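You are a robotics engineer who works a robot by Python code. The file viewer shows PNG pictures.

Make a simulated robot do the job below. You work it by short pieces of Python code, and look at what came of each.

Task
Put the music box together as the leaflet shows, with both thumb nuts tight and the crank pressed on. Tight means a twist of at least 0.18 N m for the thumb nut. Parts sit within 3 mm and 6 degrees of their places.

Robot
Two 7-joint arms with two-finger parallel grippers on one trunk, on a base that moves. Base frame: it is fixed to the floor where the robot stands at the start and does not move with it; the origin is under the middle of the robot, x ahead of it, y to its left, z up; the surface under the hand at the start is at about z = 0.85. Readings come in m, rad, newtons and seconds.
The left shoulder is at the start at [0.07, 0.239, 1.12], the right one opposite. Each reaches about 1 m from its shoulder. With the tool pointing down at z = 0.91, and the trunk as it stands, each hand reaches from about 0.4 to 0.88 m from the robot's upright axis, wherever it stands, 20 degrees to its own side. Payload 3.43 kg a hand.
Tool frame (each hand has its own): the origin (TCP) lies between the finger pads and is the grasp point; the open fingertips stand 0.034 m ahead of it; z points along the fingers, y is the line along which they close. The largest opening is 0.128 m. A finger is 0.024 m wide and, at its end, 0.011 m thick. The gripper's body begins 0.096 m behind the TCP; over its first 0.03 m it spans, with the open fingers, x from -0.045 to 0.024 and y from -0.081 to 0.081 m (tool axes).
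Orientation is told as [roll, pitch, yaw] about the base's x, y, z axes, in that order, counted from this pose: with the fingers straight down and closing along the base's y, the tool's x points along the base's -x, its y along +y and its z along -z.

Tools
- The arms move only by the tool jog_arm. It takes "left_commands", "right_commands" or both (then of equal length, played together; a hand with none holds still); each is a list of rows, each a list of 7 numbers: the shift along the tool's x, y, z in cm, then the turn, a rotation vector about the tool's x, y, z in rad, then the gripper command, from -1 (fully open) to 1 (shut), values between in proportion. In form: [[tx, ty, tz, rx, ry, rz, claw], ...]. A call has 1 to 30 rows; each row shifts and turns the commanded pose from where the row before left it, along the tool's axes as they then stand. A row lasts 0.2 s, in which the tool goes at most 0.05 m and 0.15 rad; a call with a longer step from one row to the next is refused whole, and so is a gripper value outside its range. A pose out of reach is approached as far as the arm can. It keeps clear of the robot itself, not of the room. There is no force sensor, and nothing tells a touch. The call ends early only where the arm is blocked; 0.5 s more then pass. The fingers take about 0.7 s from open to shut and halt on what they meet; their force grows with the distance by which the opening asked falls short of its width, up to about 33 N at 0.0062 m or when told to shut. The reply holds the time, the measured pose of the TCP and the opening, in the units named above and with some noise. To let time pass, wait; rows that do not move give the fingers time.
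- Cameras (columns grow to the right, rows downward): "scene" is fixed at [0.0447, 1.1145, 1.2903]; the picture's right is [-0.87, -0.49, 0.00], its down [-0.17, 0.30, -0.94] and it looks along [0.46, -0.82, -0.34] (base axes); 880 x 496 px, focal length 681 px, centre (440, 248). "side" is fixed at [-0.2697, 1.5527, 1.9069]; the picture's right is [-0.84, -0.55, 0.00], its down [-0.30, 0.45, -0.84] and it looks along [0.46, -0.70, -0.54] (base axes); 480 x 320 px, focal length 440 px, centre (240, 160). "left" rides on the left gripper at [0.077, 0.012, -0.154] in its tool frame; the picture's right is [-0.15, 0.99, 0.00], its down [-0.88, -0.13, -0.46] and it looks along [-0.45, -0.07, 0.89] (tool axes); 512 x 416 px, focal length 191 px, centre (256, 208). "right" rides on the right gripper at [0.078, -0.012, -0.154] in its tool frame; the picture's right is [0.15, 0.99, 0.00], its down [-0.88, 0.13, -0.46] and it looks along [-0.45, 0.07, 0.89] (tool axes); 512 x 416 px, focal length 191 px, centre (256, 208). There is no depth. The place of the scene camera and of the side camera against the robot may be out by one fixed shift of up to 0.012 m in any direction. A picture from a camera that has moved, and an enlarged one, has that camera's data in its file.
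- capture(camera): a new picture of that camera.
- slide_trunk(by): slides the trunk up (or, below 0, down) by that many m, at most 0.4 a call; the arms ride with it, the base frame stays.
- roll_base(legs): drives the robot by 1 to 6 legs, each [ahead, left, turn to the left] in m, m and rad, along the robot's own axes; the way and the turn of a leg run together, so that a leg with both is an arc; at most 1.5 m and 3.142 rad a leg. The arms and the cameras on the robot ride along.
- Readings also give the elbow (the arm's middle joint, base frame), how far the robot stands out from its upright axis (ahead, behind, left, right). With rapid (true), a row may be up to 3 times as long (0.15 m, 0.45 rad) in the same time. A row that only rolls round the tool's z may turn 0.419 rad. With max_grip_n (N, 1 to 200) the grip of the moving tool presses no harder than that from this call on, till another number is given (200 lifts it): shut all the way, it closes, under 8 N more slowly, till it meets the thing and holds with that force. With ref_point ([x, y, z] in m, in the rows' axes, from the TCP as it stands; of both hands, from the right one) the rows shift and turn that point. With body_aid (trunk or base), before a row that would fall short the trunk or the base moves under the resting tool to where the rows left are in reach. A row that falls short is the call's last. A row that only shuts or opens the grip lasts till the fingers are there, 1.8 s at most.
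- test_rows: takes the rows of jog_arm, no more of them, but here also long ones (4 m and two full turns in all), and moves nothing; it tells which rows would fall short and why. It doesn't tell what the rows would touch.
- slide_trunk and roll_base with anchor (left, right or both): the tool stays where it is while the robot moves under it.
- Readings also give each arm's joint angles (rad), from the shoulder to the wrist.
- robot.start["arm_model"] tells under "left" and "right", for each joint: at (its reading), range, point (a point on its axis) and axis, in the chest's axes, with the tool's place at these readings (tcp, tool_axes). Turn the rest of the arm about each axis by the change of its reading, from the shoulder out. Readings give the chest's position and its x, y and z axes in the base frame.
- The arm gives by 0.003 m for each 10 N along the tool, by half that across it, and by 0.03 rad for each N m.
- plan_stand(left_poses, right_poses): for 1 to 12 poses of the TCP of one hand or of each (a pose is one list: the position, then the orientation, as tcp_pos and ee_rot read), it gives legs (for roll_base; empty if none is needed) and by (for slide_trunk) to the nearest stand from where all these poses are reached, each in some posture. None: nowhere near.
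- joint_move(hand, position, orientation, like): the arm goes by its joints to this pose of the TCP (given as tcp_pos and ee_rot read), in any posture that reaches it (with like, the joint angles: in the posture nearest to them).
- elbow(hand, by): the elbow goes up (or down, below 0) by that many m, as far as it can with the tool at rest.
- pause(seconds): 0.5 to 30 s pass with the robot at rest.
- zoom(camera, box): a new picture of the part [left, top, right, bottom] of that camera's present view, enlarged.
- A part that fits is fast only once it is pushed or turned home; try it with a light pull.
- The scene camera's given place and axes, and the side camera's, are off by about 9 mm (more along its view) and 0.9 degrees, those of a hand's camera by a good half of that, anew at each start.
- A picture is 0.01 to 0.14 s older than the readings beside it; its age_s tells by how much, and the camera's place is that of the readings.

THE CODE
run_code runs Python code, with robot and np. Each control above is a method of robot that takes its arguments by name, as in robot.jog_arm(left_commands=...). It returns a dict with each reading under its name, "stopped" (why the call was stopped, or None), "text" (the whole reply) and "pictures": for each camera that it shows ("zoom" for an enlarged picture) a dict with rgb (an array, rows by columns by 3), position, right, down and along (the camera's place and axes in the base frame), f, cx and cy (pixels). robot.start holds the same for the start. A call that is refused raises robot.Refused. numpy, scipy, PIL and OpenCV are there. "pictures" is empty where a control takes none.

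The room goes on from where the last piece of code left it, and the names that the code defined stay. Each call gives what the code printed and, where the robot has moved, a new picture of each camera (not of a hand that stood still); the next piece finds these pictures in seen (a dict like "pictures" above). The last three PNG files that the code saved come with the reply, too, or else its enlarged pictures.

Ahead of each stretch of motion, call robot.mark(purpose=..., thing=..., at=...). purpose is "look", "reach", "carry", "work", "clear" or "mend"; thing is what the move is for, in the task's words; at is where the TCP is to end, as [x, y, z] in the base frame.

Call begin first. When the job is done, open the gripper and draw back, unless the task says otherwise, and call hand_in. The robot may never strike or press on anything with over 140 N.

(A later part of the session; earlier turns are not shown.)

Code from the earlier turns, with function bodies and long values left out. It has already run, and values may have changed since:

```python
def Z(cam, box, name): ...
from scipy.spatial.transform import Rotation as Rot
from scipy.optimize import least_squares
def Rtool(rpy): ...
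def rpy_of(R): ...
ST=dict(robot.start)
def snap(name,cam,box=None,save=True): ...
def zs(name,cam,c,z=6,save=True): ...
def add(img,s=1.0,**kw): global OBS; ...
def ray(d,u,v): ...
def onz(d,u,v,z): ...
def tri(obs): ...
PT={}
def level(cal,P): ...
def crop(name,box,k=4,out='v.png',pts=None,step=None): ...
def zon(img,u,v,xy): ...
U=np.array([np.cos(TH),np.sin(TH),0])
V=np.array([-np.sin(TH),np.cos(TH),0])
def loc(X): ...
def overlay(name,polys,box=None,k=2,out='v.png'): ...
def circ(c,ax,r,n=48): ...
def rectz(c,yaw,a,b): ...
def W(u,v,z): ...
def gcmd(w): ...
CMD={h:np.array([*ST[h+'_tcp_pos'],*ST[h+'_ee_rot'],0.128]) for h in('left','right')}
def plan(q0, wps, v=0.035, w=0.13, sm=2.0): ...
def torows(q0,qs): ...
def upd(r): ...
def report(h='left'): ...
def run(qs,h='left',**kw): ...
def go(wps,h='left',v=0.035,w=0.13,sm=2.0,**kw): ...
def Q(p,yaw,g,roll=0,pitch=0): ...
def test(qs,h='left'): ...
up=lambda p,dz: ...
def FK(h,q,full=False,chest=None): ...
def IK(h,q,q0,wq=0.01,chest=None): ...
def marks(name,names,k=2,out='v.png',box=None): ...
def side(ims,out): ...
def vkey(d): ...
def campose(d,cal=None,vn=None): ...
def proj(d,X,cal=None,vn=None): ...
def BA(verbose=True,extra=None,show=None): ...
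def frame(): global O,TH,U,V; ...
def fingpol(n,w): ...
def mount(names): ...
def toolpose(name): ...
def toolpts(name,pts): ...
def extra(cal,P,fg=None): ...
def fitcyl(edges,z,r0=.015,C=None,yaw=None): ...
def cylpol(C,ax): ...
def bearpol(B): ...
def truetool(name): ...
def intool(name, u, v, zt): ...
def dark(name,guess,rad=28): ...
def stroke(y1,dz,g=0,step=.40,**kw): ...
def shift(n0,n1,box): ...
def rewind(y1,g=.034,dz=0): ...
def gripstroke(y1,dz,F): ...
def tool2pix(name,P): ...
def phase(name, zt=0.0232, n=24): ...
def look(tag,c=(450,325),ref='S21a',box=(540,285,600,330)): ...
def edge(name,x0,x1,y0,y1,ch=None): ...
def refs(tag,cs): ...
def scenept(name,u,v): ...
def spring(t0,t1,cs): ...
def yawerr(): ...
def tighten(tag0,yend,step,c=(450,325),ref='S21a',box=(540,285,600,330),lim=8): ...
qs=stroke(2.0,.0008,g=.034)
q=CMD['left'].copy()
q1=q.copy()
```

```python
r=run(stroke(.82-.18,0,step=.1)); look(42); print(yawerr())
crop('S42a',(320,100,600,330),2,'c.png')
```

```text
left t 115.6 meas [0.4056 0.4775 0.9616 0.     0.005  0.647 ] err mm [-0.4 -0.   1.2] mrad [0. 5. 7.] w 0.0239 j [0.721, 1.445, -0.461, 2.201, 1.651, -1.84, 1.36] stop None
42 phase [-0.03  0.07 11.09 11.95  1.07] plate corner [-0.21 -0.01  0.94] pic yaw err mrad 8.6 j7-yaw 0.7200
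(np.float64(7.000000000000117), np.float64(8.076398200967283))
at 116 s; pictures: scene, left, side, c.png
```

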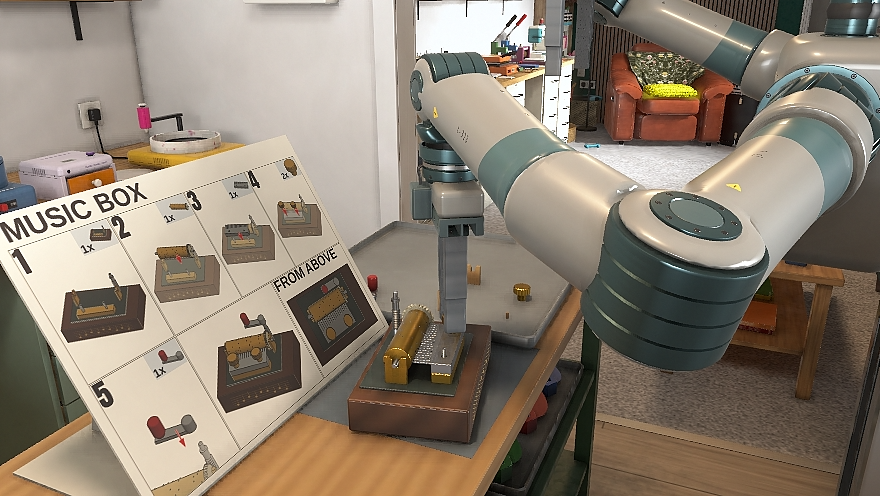

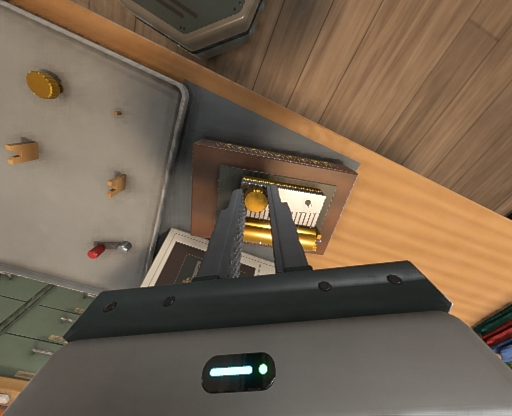

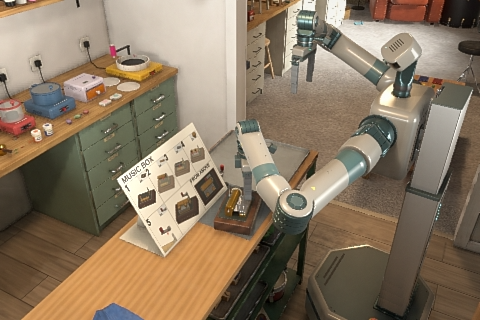

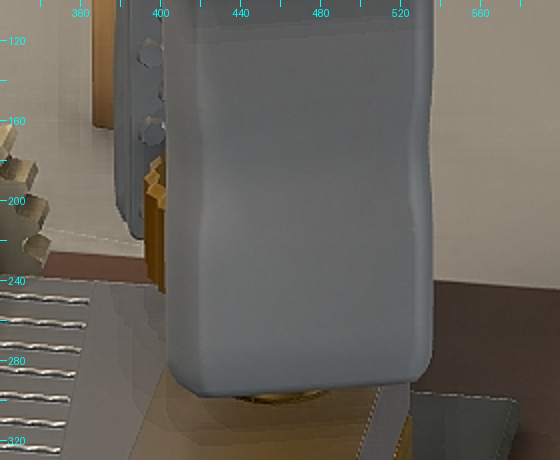

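```python
k=tighten(42,-0.5,.36,lim=11)
crop('S%sa'%k,(320,100,600,330),2,'c.png')
```

```text
left t 116.7 meas [ 0.4057  0.4774  0.9616 -0.002   0.002   0.285 ] err mm [-0.3 -0.1  1.3] mrad [-2.  2.  5.] w 0.0239 j [0.712, 1.449, -0.456, 2.204, 1.653, -1.833, 0.995] stop None
43 phase [-0.23  0.07 10.16 12.18  0.99] plate corner [-0.17  0.    0.94] pic yaw err mrad 4.3 j7-yaw 0.7150
   slip -0.93 deg, lag 3.8 mrad
left t 118.0 meas [ 0.4057  0.4761  0.9612  0.001  -0.001  -0.083 ] err mm [-0.3 -1.4  0.9] mrad [ 1. -1. -3.] w 0.0242 j [0.709, 1.445, -0.45, 2.208, 1.646, -1.838, 0.634] stop None
44 phase [ 0.46  0.1  14.06 12.88  0.89] plate corner [-0.15  0.    0.94] pic yaw err mrad -1.5 j7-yaw 0.7140
   slip 3.90 deg, lag -2.7 mrad
at 118 s; pictures: scene, left, side, c.png
```

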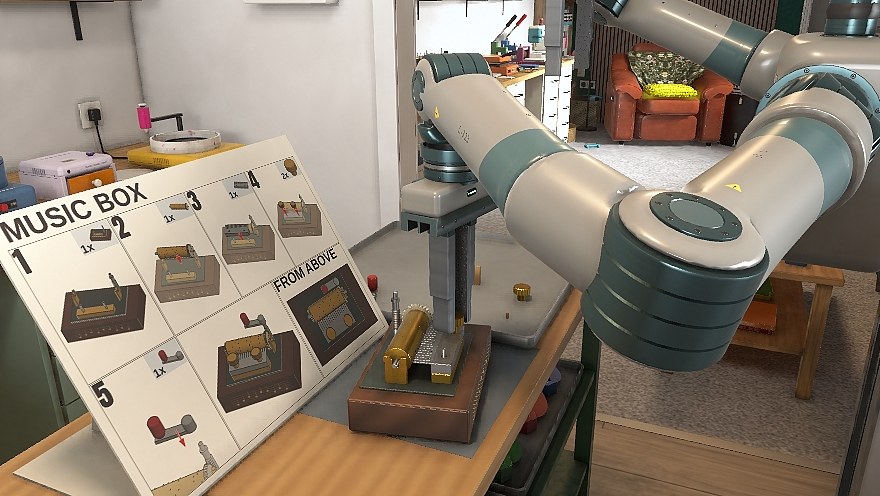

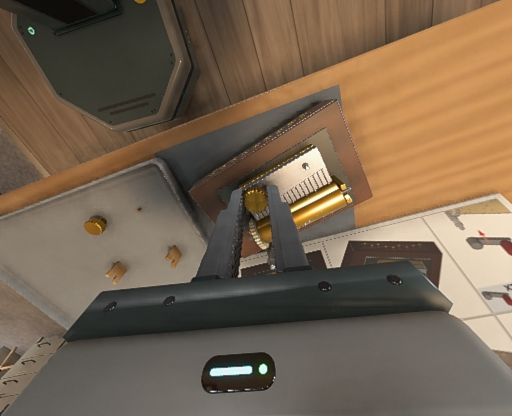

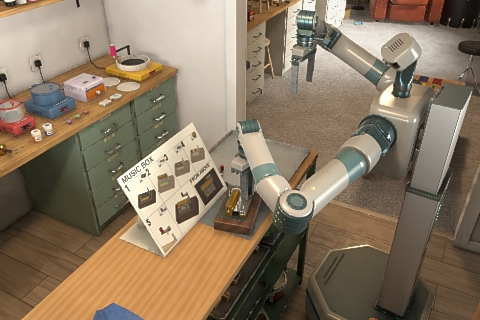

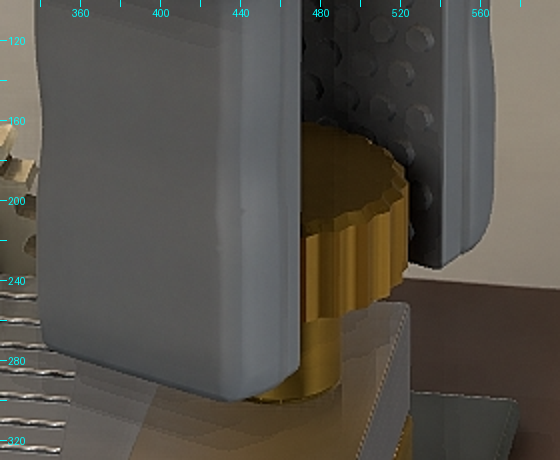

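```python
r=run(stroke(CMD['left'][5]-.18,0,step=.1)); look(45); print(yawerr())
side([crop(n,(440,150,540,310),4,'c.png') for n in('S43a','S44a','S45a')],'c.png')
```

```text
left t 119.1 meas [ 0.4056  0.4761  0.9611 -0.003   0.001  -0.254 ] err mm [-0.4 -1.4  0.8] mrad [-3.  1.  6.] w 0.024 j [0.705, 1.447, -0.447, 2.204, 1.649, -1.836, 0.459] stop None
45 phase [ 0.26  0.08  4.54 12.89  0.85] plate corner [-0.16  0.    0.94] pic yaw err mrad 4.9 j7-yaw 0.7190
(np.float64(6.000000000000227), np.float64(7.145050837343181))
at 119 s; pictures: scene, left, side, c.png
```

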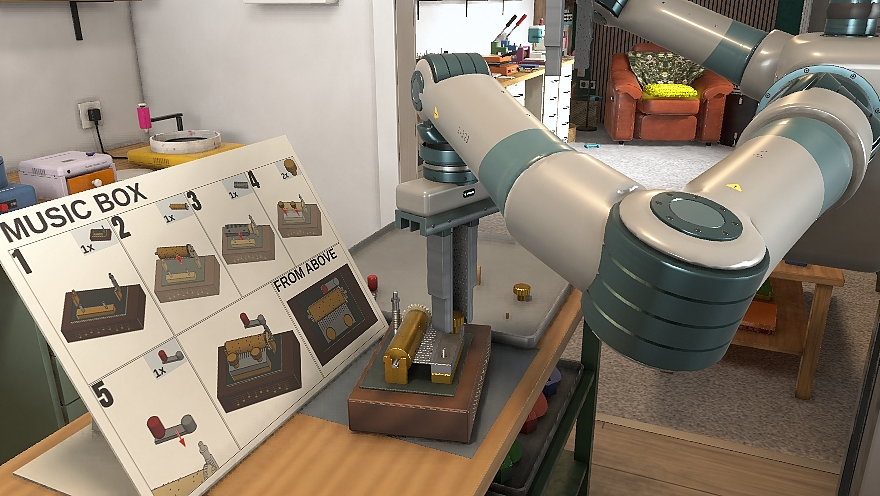

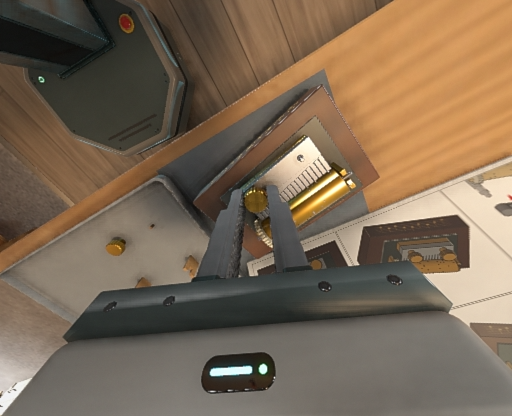

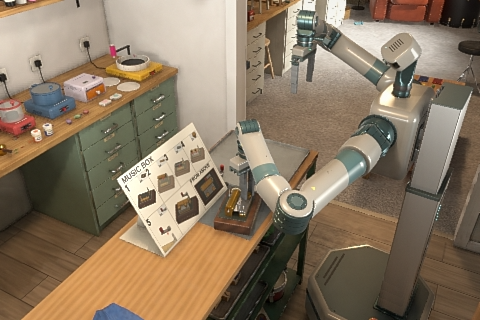

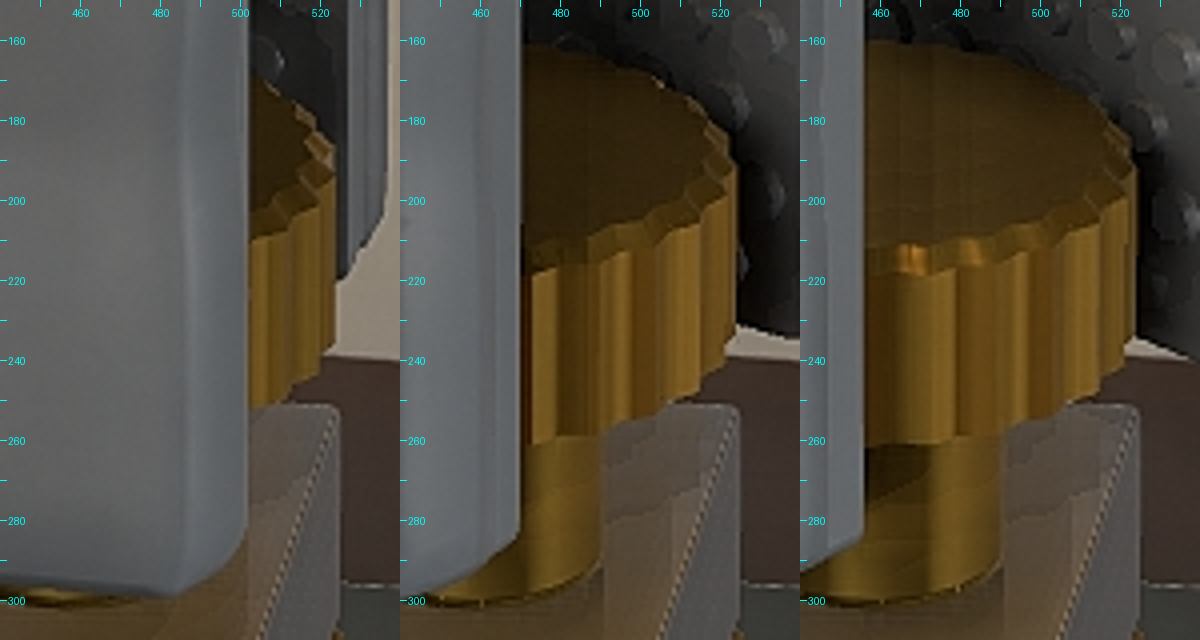

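```python
r=run(stroke(CMD['left'][5]-.2,0,step=.1),max_grip_n=200); look(46); print(yawerr())
p0=phase('L45a')[2]; p1=phase('L46a')[2]; print('slip',(p0-p1)%15,'of',np.degrees(.2))
crop('S46a',(320,100,600,330),2,'c.png')
```

```text
left t 120.1 meas [ 0.4057  0.4759  0.9611 -0.004  -0.005  -0.45  ] err mm [-0.3 -1.6  0.8] mrad [-4. -5. 10.] w 0.0237 j [0.702, 1.449, -0.443, 2.206, 1.651, -1.831, 0.262] stop None
46 phase [ 0.56  0.03 13.32 12.87  0.86] plate corner [-0.24  0.    0.93] pic yaw err mrad 9.7 j7-yaw 0.7220
(np.float64(10.000000000000231), np.float64(9.458689861191694))
slip 6.219999999999999 of 11.459155902616466
at 120 s; pictures: scene, left, side, c.png
```

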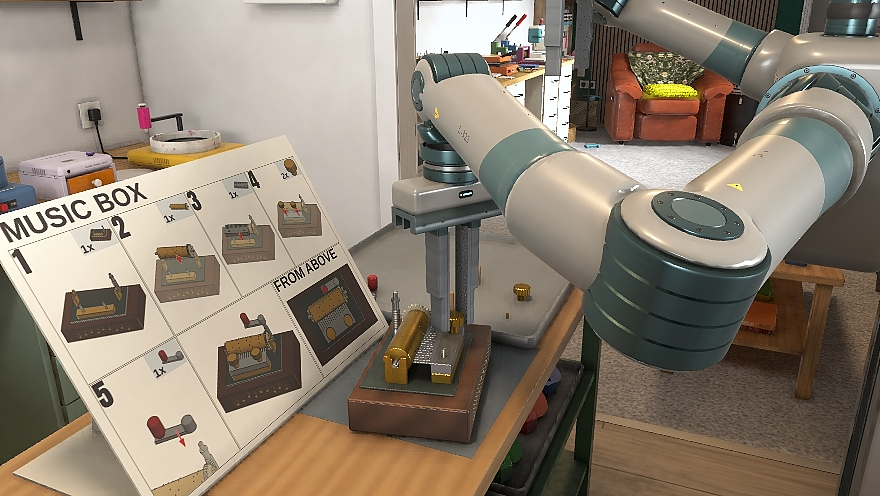

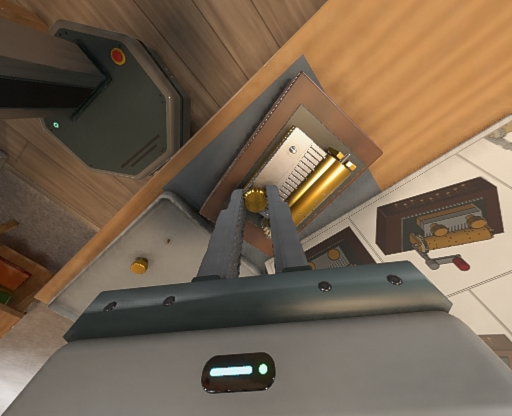

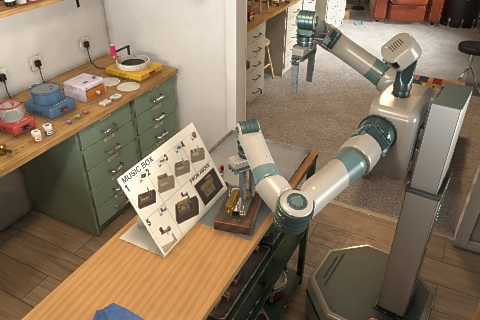

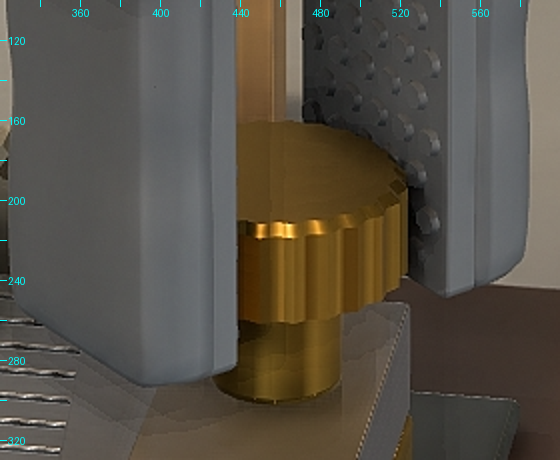

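```python
cs=[(330,140),(450,230),(150,250),(100,60)]
refs('a',cs); j0=np.array(ST['left_joint angles'])
q=CMD['left'].copy(); q[6]=.034
robot.mark(purpose='clear',thing='thumb nut',at=[float(q[0]),float(q[1]),1.0])
r=run([q]); refs('b',cs); print(np.array(ST['left_joint angles'])-j0)
x=spring('a','b',cs); look(47); print(yawerr(),'torque ~',x[5]/30)
crop('S47a',(320,100,600,330),3,'c.png')
```

```text
left t 120.9 meas [ 0.4055  0.4764  0.9607 -0.002   0.004  -0.461 ] err mm [-0.5 -1.1  0.4] mrad [-2.  4. -1.] w 0.0346 j [0.707, 1.44, -0.445, 2.206, 1.646, -1.845, 0.255] stop None
[ 0.005 -0.009 -0.002  0.    -0.005 -0.014 -0.007]
tool moved [0.3  0.39 0.46] mm; turned [-3.58  7.68 13.19] mrad (z = clockwise); med res 0.11 n 94
47 phase [-0.19 -0.44 12.94 12.96  0.89] plate corner [-0.24  0.    0.93] pic yaw err mrad -2.1 j7-yaw 0.7150
(np.float64(-0.9999999999998899), np.float64(-2.1081505470501583)) torque ~ 0.4396627872583271
at 121 s; pictures: scene, left, side, c.png
```

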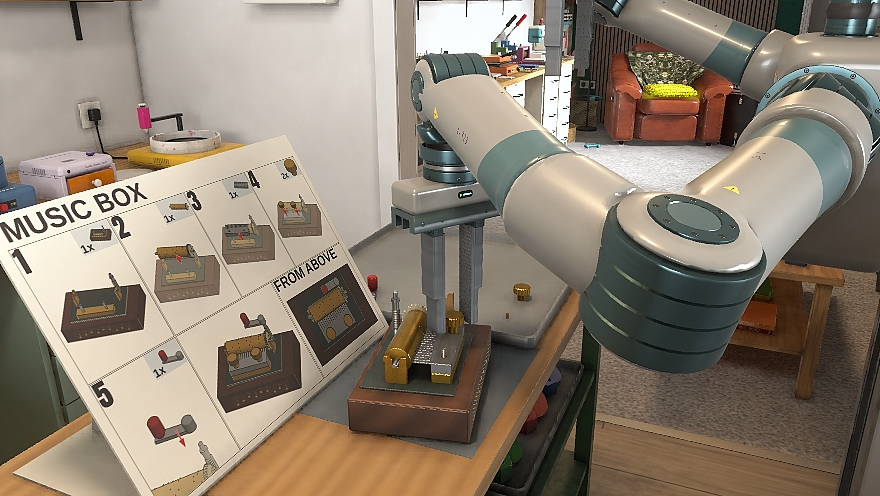

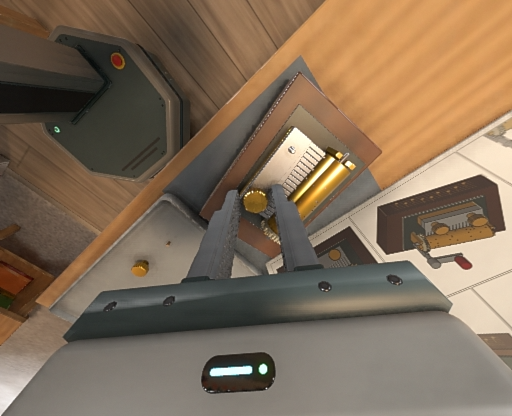

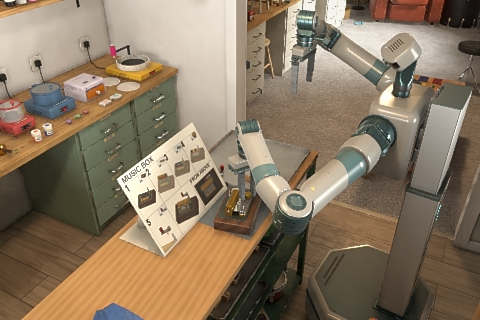

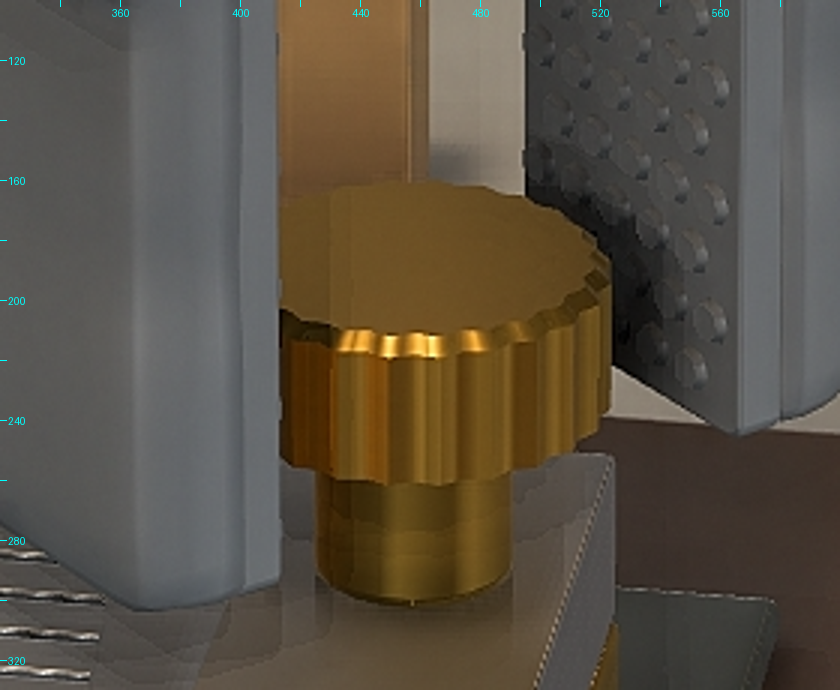

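```python
N=PT['N1']; yN=0.55
q=CMD['left'].copy(); q1=q.copy(); q1[2]=.985; q1[6]=.038
wps=[(q1,.02),Q([.408,.43,.995],-.2,.046),Q([N[0],N[1]+.03,.965],.45,.046),(Q([*N[:2],.925],yN,.046),.02)]
qs=plan(q,wps,v=.04)
t=robot.test_rows(left_commands=torows(q,list(qs)+[Q([*N[:2],.8985],yN,.04),Q([*N[:2],.99],yN,0),Q([*PT['sB'][:2],1.0],2.3,0),Q([*PT['sB'][:2],.96],2.3,0),Q([*PT['sB'][:2],.96],0,0),Q([*PT['sB'][:2],.96],-2,0),Q([*PT['sB'][:2],.96],-3.4,0)])); print(t['text'])
if 'every row' in t['text']:
    robot.mark(purpose='reach',thing='thumb nut',at=[float(N[0]),float(N[1]),.8985])
    r=run(qs)
    zs('L48a','left',(257,205),save=False); zs('S48a','scene',(510,295),save=False)
    print(phase('L48a',zt=.925-N[2]))
    overlay('L48a',[circ(N,[0,0,1],.012)],(100,0,420,300),2,'a.png'); overlay('S48a',[circ(N,[0,0,1],.012)],(350,60,700,440),2,'b.png')
```

```text
every row is in reach
left t 123.9 meas [0.4229 0.2212 0.9258 0.003  0.001  0.55  ] err mm [-0.8  0.3  0.8] mrad [3. 1. 0.] w 0.0456 j [1.449, 0.874, -1.311, 2.393, 1.639, -1.745, 2.061] stop None
[-0.39  0.07 10.34 11.85  0.76]
at 124 s; pictures: scene, left, side, a.png, b.png
```

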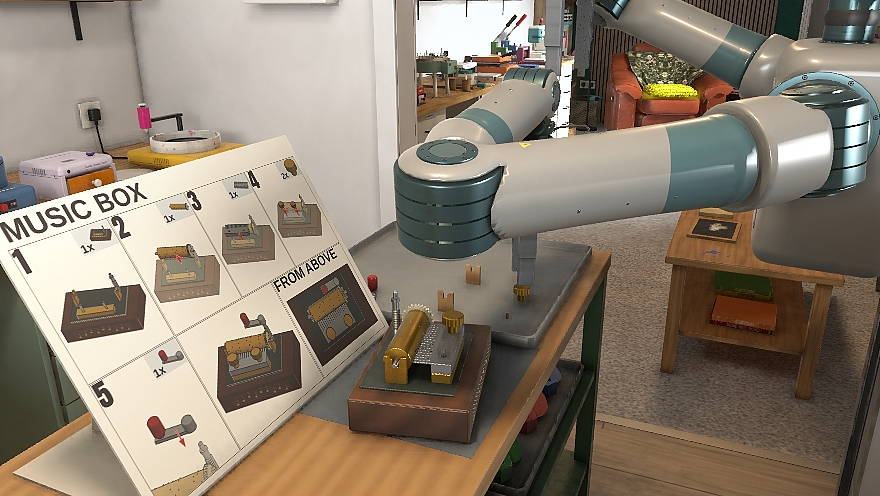

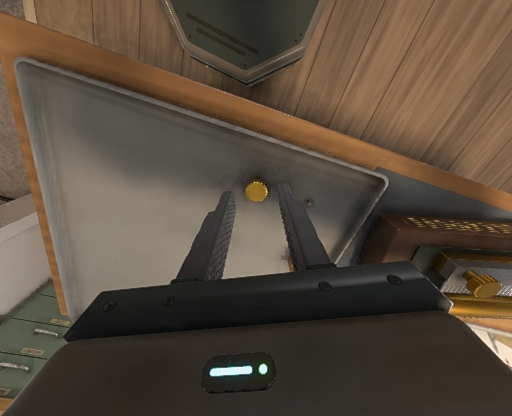

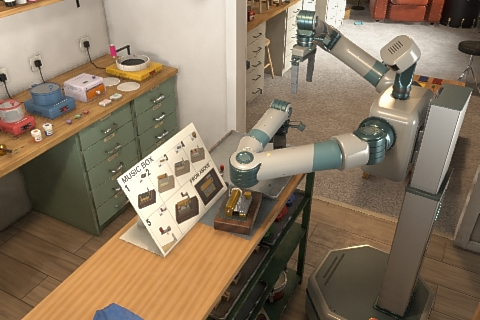

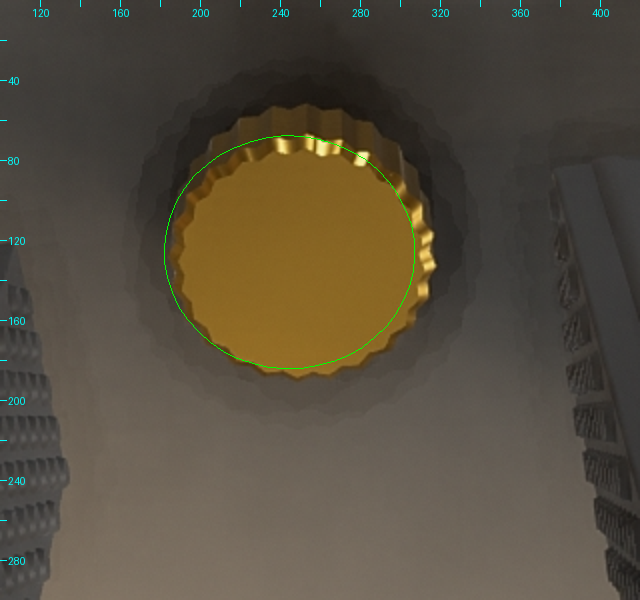

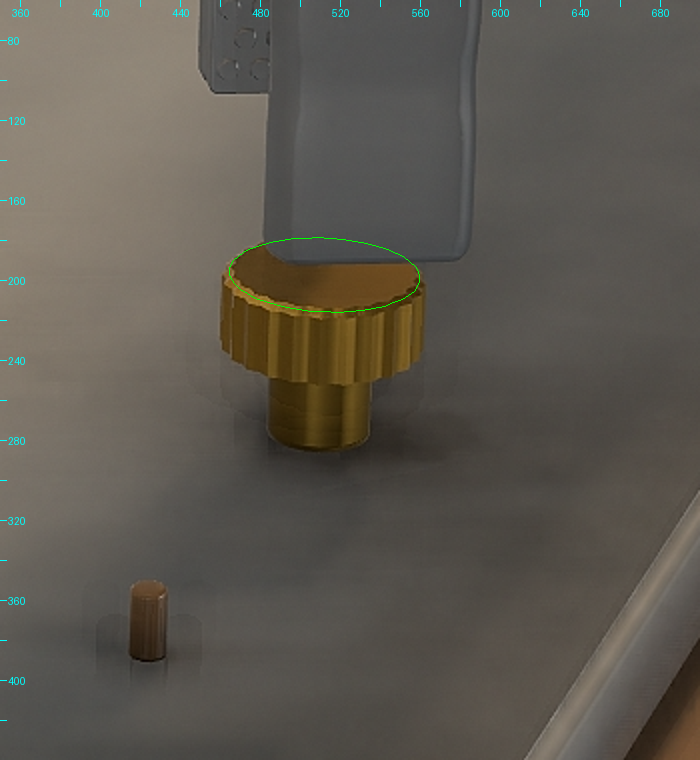

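```python
q=CMD['left'].copy(); q[:3]+=Rtool(q[3:6])@[-.0001,.0001,0]; q[2]=.8985; q[6]=.036
q2=q.copy(); q2[6]=0
r=run(np.vstack([plan(CMD['left'],[(q,.015)],sm=1),[q2]]),max_grip_n=25)
zs('L49a','left',(257,205),save=False); print(phase('L49a'))
if abs(ST['left_grip_width']-.024)<.002:
    S=PT['sB']-U*.0004; y0=2.30
    robot.mark(purpose='carry',thing='thumb nut',at=[float(S[0]),float(S[1]),.967])
    q=CMD['left'].copy(); q1=q.copy(); q1[2]+=.025; q1[5]+=.1
    r=go([(q1,.014),Q([.41,.31,.995],1.2,0),Q([S[0],S[1]-.025,1.005],2.1,0),(Q([*S[:2],.992],y0,0),.018),(Q([*S[:2],.9765],y0,0),.008)],w=.145)
    zs('L50a','left',(257,205),save=False); zs('S50a','scene',(443,350),save=False); zs('L50b','left',(240,130),save=False); zs('L50c','left',(185,130),save=False)
    print(phase('L50a'))
    crop('S50a',(280,60,640,400),3,'b.png'); side([crop('L50c',(0,0,512,416),2,'a.png'),crop('L50b',(180,0,512,416),2,'a.png')],'c.png'); crop('L50a',(0,0,512,416),2,'a.png')
```

```text
left t 125.8 meas [0.4217 0.2213 0.9002 0.001  0.003  0.548 ] err mm [-2.   0.2  1.7] mrad [ 1.  3. -2.] w 0.0243 j [1.396, 0.881, -1.337, 2.396, 1.569, -1.721, 2.049] stop None
[-0.68  0.19 10.31 11.81  0.8 ]
left t 129.7 meas [0.3855 0.5335 0.9774 0.002  0.003  2.296 ] err mm [-0.4 -0.5  0.9] mrad [ 2.  3. -4.] w 0.0243 j [1.457, 1.618, -1.21, 2.128, 1.707, -1.775, 2.822] stop None
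[-0.66  0.24 10.26 11.81  0.84]
at 130 s; pictures: scene, left, side, b.png, c.png, a.png
```

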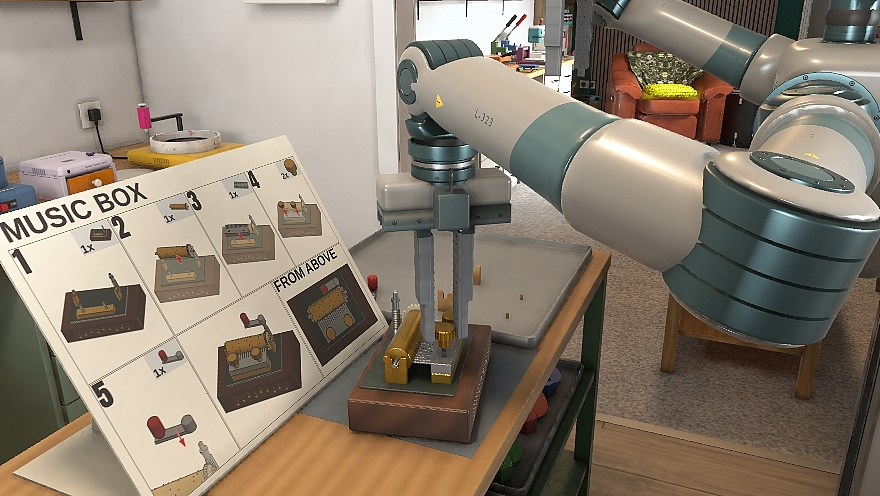

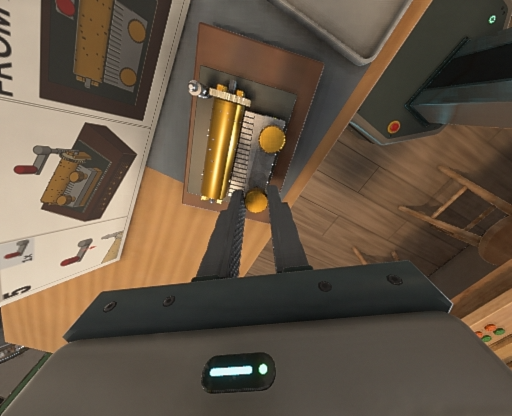

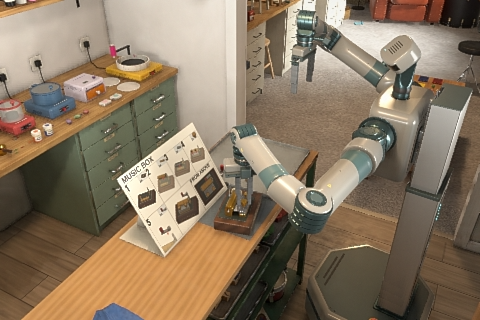

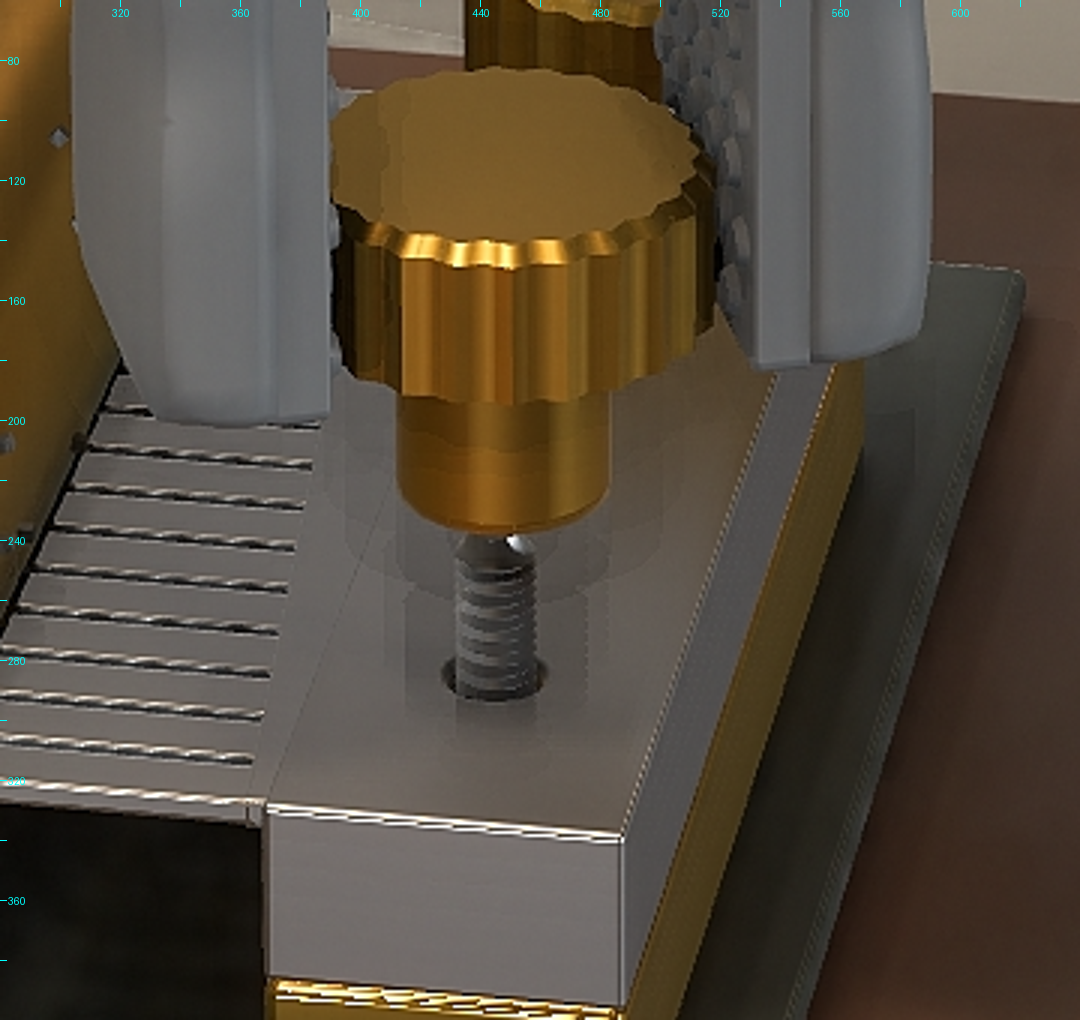

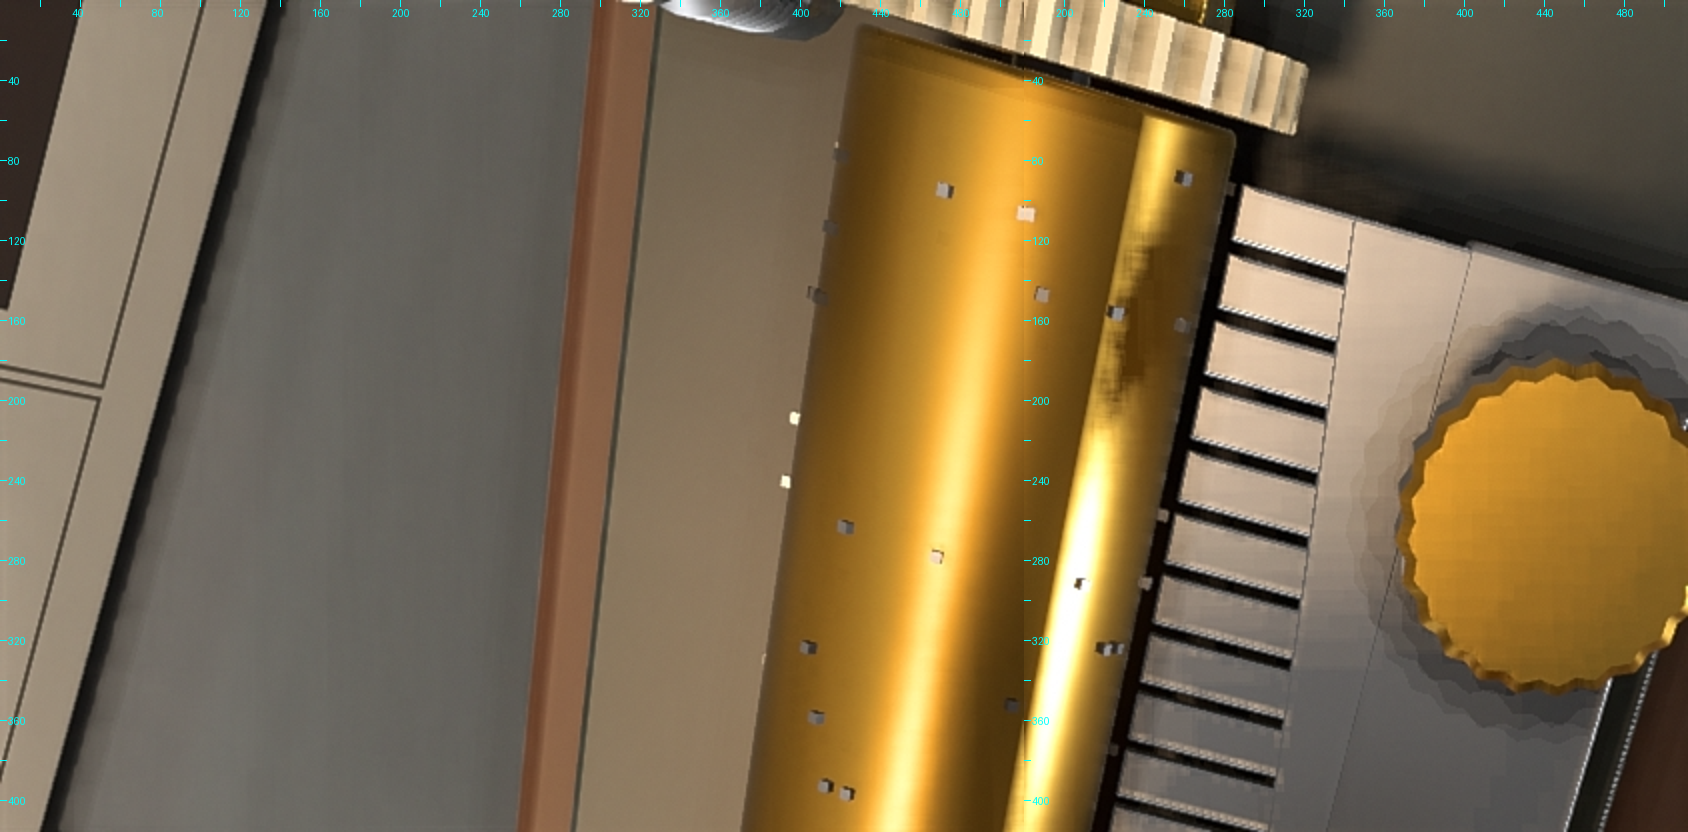

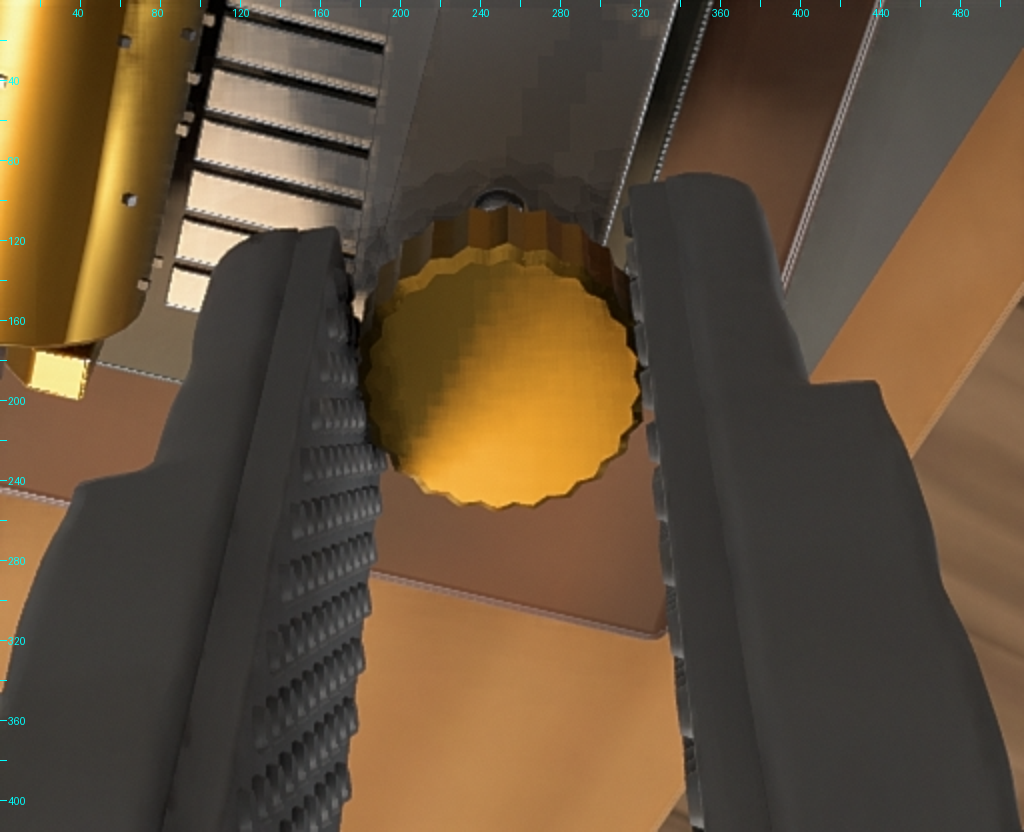

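```python
zs('L50d','left',(215,85),save=False); zs('L50e','left',(275,115),save=False)
pol=[[PT[n]] for n in('sh','P3','P4','P1','P2','Q3','Q4')]
overlay('L50d',pol,None,2,'a.png'); overlay('L50e',pol,None,2,'b.png')
for n in('sh','P4','Q3','Q4'): print(n,proj('L50d',PT[n]))
print(proj('L50e',PT['P1']),proj('L50a',PT['Q2']))
```

```text
sh [114.1004 225.5617]
P4 [171.5742  96.1397]
Q3 [273.1829 208.9669]
Q4 [425.5968 254.0913]
[385.5359  91.3476] [ 41.4467 201.3778]
at 130 s; pictures: a.png, b.png
```

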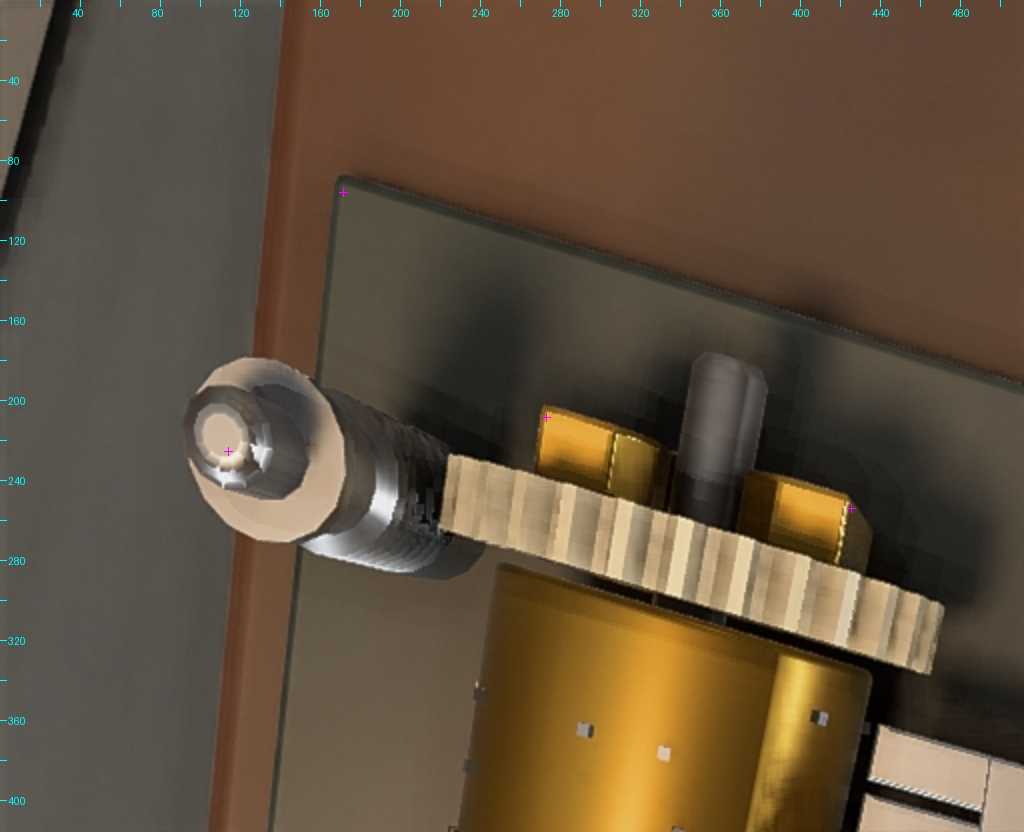

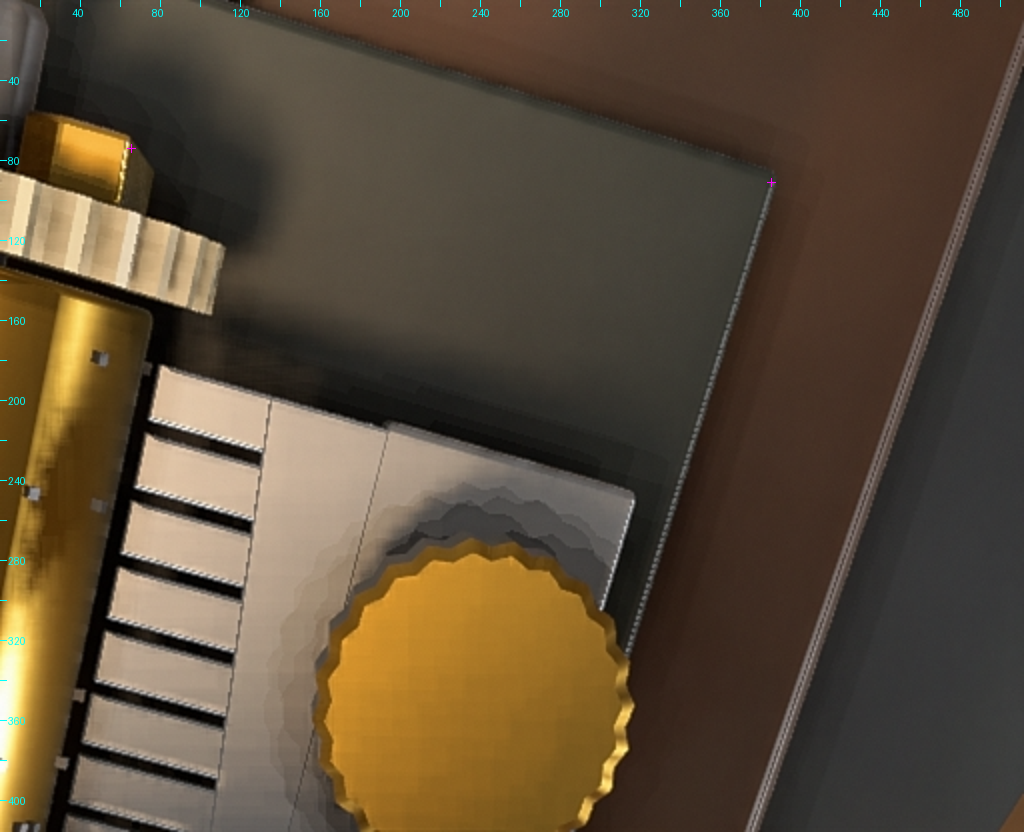

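```python
def pnp(obs,sig_r=.003):
    # tool pose in the box's original frame; prior = commanded pose
    p0=CMD['left'][:3]; R0_=Rtool(CMD['left'][3:6])
    def f(x):
        p=p0+x[:3]*1e-3; Rt=Rot.from_rotvec(x[3:]*1e-3).as_matrix()@R0_; out=[]
        for img,n,uv in obs:
            X=PT[n] if isinstance(n,str) else n
            out+=list(np.array(tool2pix(img,Rt.T@(X-p)))-uv)
        return np.r_[out,x[:3]/2,x[3:]*1e-3/sig_r]
    s=least_squares(f,np.zeros(6)); print('pnp offs',np.round(s.x,2),'res',np.round(s.fun[:-6],1))
    return p0+s.x[:3]*1e-3,Rot.from_rotvec(s.x[3:]*1e-3).as_matrix()@R0_
p,Rt=pnp([('L50d','sh',(110,217.3)),('L50d','P4',(169,89)),('L50d','Q3',(271,202.5)),('L50d','Q4',(424.5,247.5)),('L50e','P1',(386.5,86)),('L50a','Q2',(40,199.5))])
nt=intool('L50a',250.3,191,.023); print(nt)
print('nut bottom',loc(p+Rt@[nt[0],nt[1],.045]),'stud',loc(PT['sB']))
print('scene: stud',zon('S50a',445,237,PT['sB']),'nut top',zon('S50a',447.5,111,PT['sB']),'comb',zon('S50a',445,285,PT['sB']))
print('nut A top',zon('S47a',458,185.5,PT['sA']))
```

```text
pnp offs [-0.1   0.57  0.78 -1.69 -0.23 -1.07] res [ 0.1  0.6  0.2 -0.1 -0.1 -0.5 -0.1  0.1  0.2 -0.1 -0.4  0. ]
[-0.0001  0.0002  0.023 ]
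nut bottom [-0.0005  0.0306  0.9323] stud [0.     0.0301 0.9276]
scene: stud [0.3861 0.534  0.9272] nut top [0.3856 0.5337 0.9526] comb [0.3862 0.534  0.9174]
nut A top [0.4054 0.477  0.9394]
at 130 s; pictures: none, as the robot has not moved
```

```python
def tipz(name,p,Rt,obs,w=.0242):
    for (sx,sy),uv in obs:
        X=p+Rt@[sx*.012,sy*(w/2+.0011),.034]; print('  tip pred',np.round(proj(name,X),1),'seen',uv,'z',zon(name,*uv,X)[2],'pred z',X[2])
tipz('S50a',p,Rt,[((-1,-1),(390,199.5)),((-1,1),(533,183))])
pa,Ra=truetool('L14a'); tipz('S14a',pa,Ra,[((-1,-1),(394,204.5)),((-1,1),(527,201))])
print(loc(tri([('L50a',250.3,191),('S50a',447.5,111)])))
side([crop('L14a',(160,80,340,270),4,'a.png'),crop('L50a',(160,80,340,270),4,'a.png')],'c.png')
```

```text
tip pred [387.2 197.5] seen (390, 199.5) z 0.9428514663532231 pred z 0.9432554293111278
  tip pred [532.1 181.4] seen (533, 183) z 0.9429618020606516 pred z 0.9432805806972422
  tip pred [390.1 202.4] seen (394, 204.5) z 0.9412818373656882 pred z 0.9417317788499968
  tip pred [527.8 199.2] seen (527, 201) z 0.941374031658678 pred z 0.9417506136544653
[-0.0006  0.0309  0.9531]
at 130 s; pictures: a.png, c.png
```

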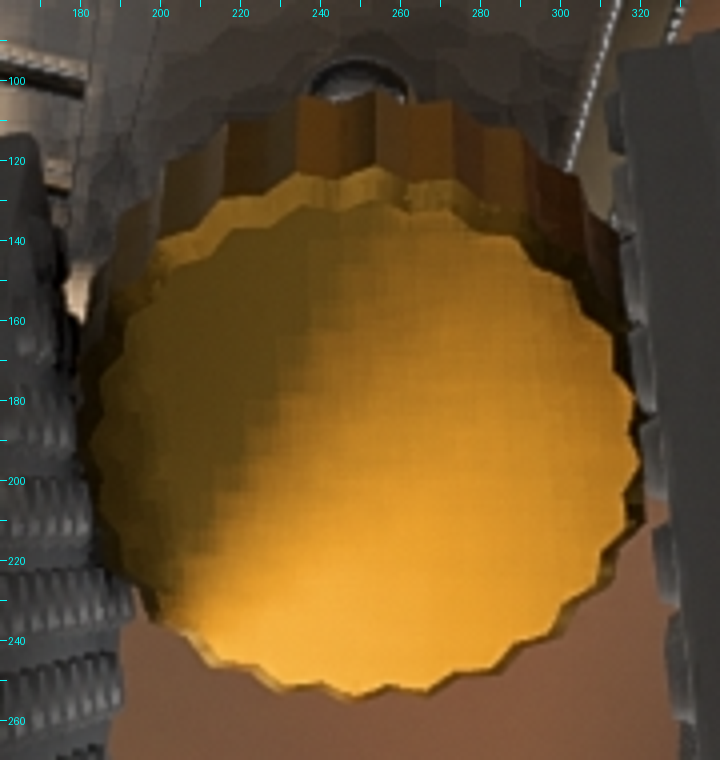

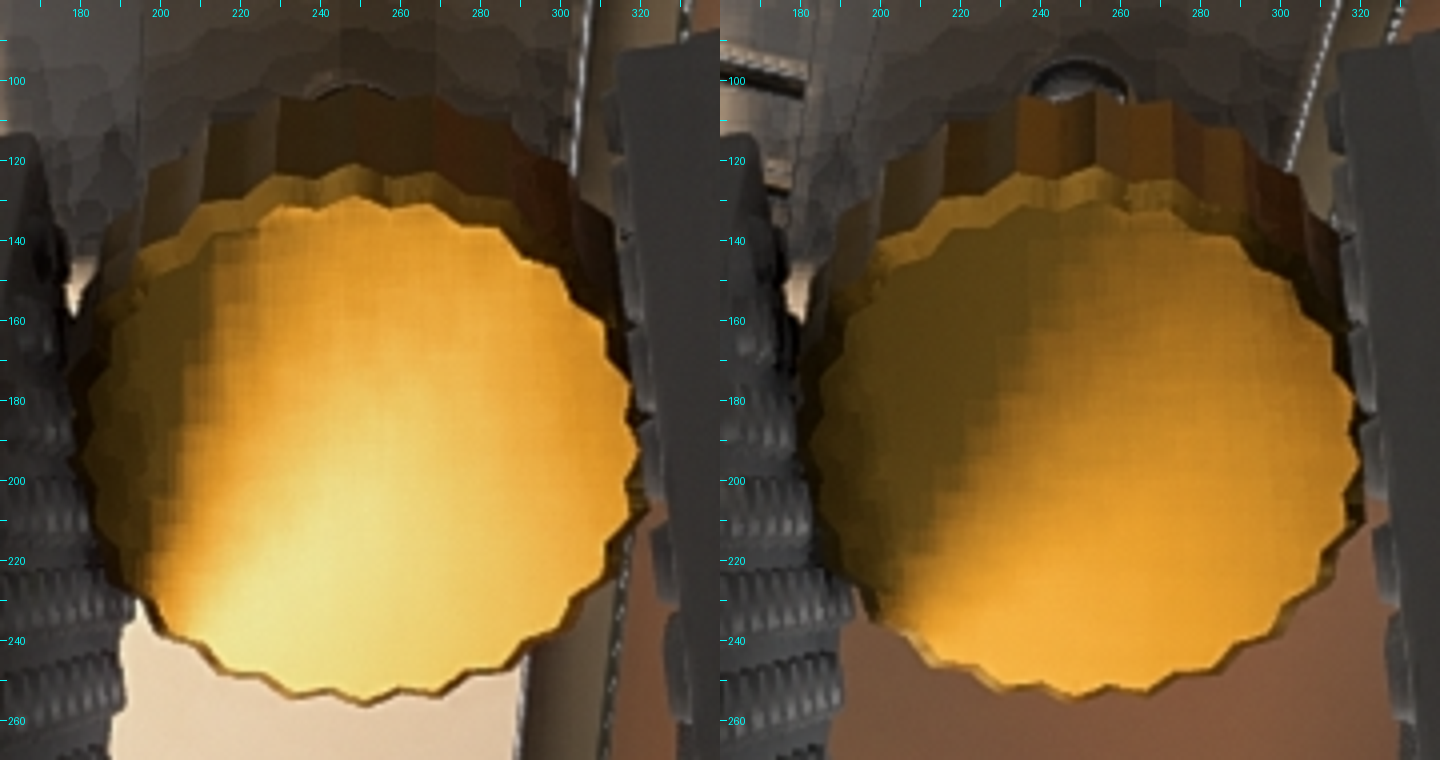

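```python
q=CMD['left'].copy(); q1=q.copy(); q1[:3]+=U*.00055-V*.0008; q1[2]-=.0015; q2=q1.copy(); q2[2]=q[2]-.0118
r=go([(q1,.002),(q2,.004)],sm=1)
cB=(443,350); bB=(590,135,640,175)
look(51,cB,'S50a',bB)
side([crop('S50a',(320,60,600,330),3,'c.png'),crop('S51a',(320,60,600,330),3,'c.png')],'c.png')
```

```text
left t 130.9 meas [0.3862 0.5342 0.9678 0.002  0.003  2.296 ] err mm [-0.5  0.8  3.1] mrad [ 2.  3. -4.] w 0.0243 j [1.438, 1.621, -1.223, 2.133, 1.691, -1.745, 2.819] stop None
51 phase [-0.6   0.23 10.31 11.82  0.84] plate corner [-0.44  0.31  0.7 ] pic yaw err mrad -3.1 j7-yaw 0.5190
at 131 s; pictures: scene, left, side, c.png
```

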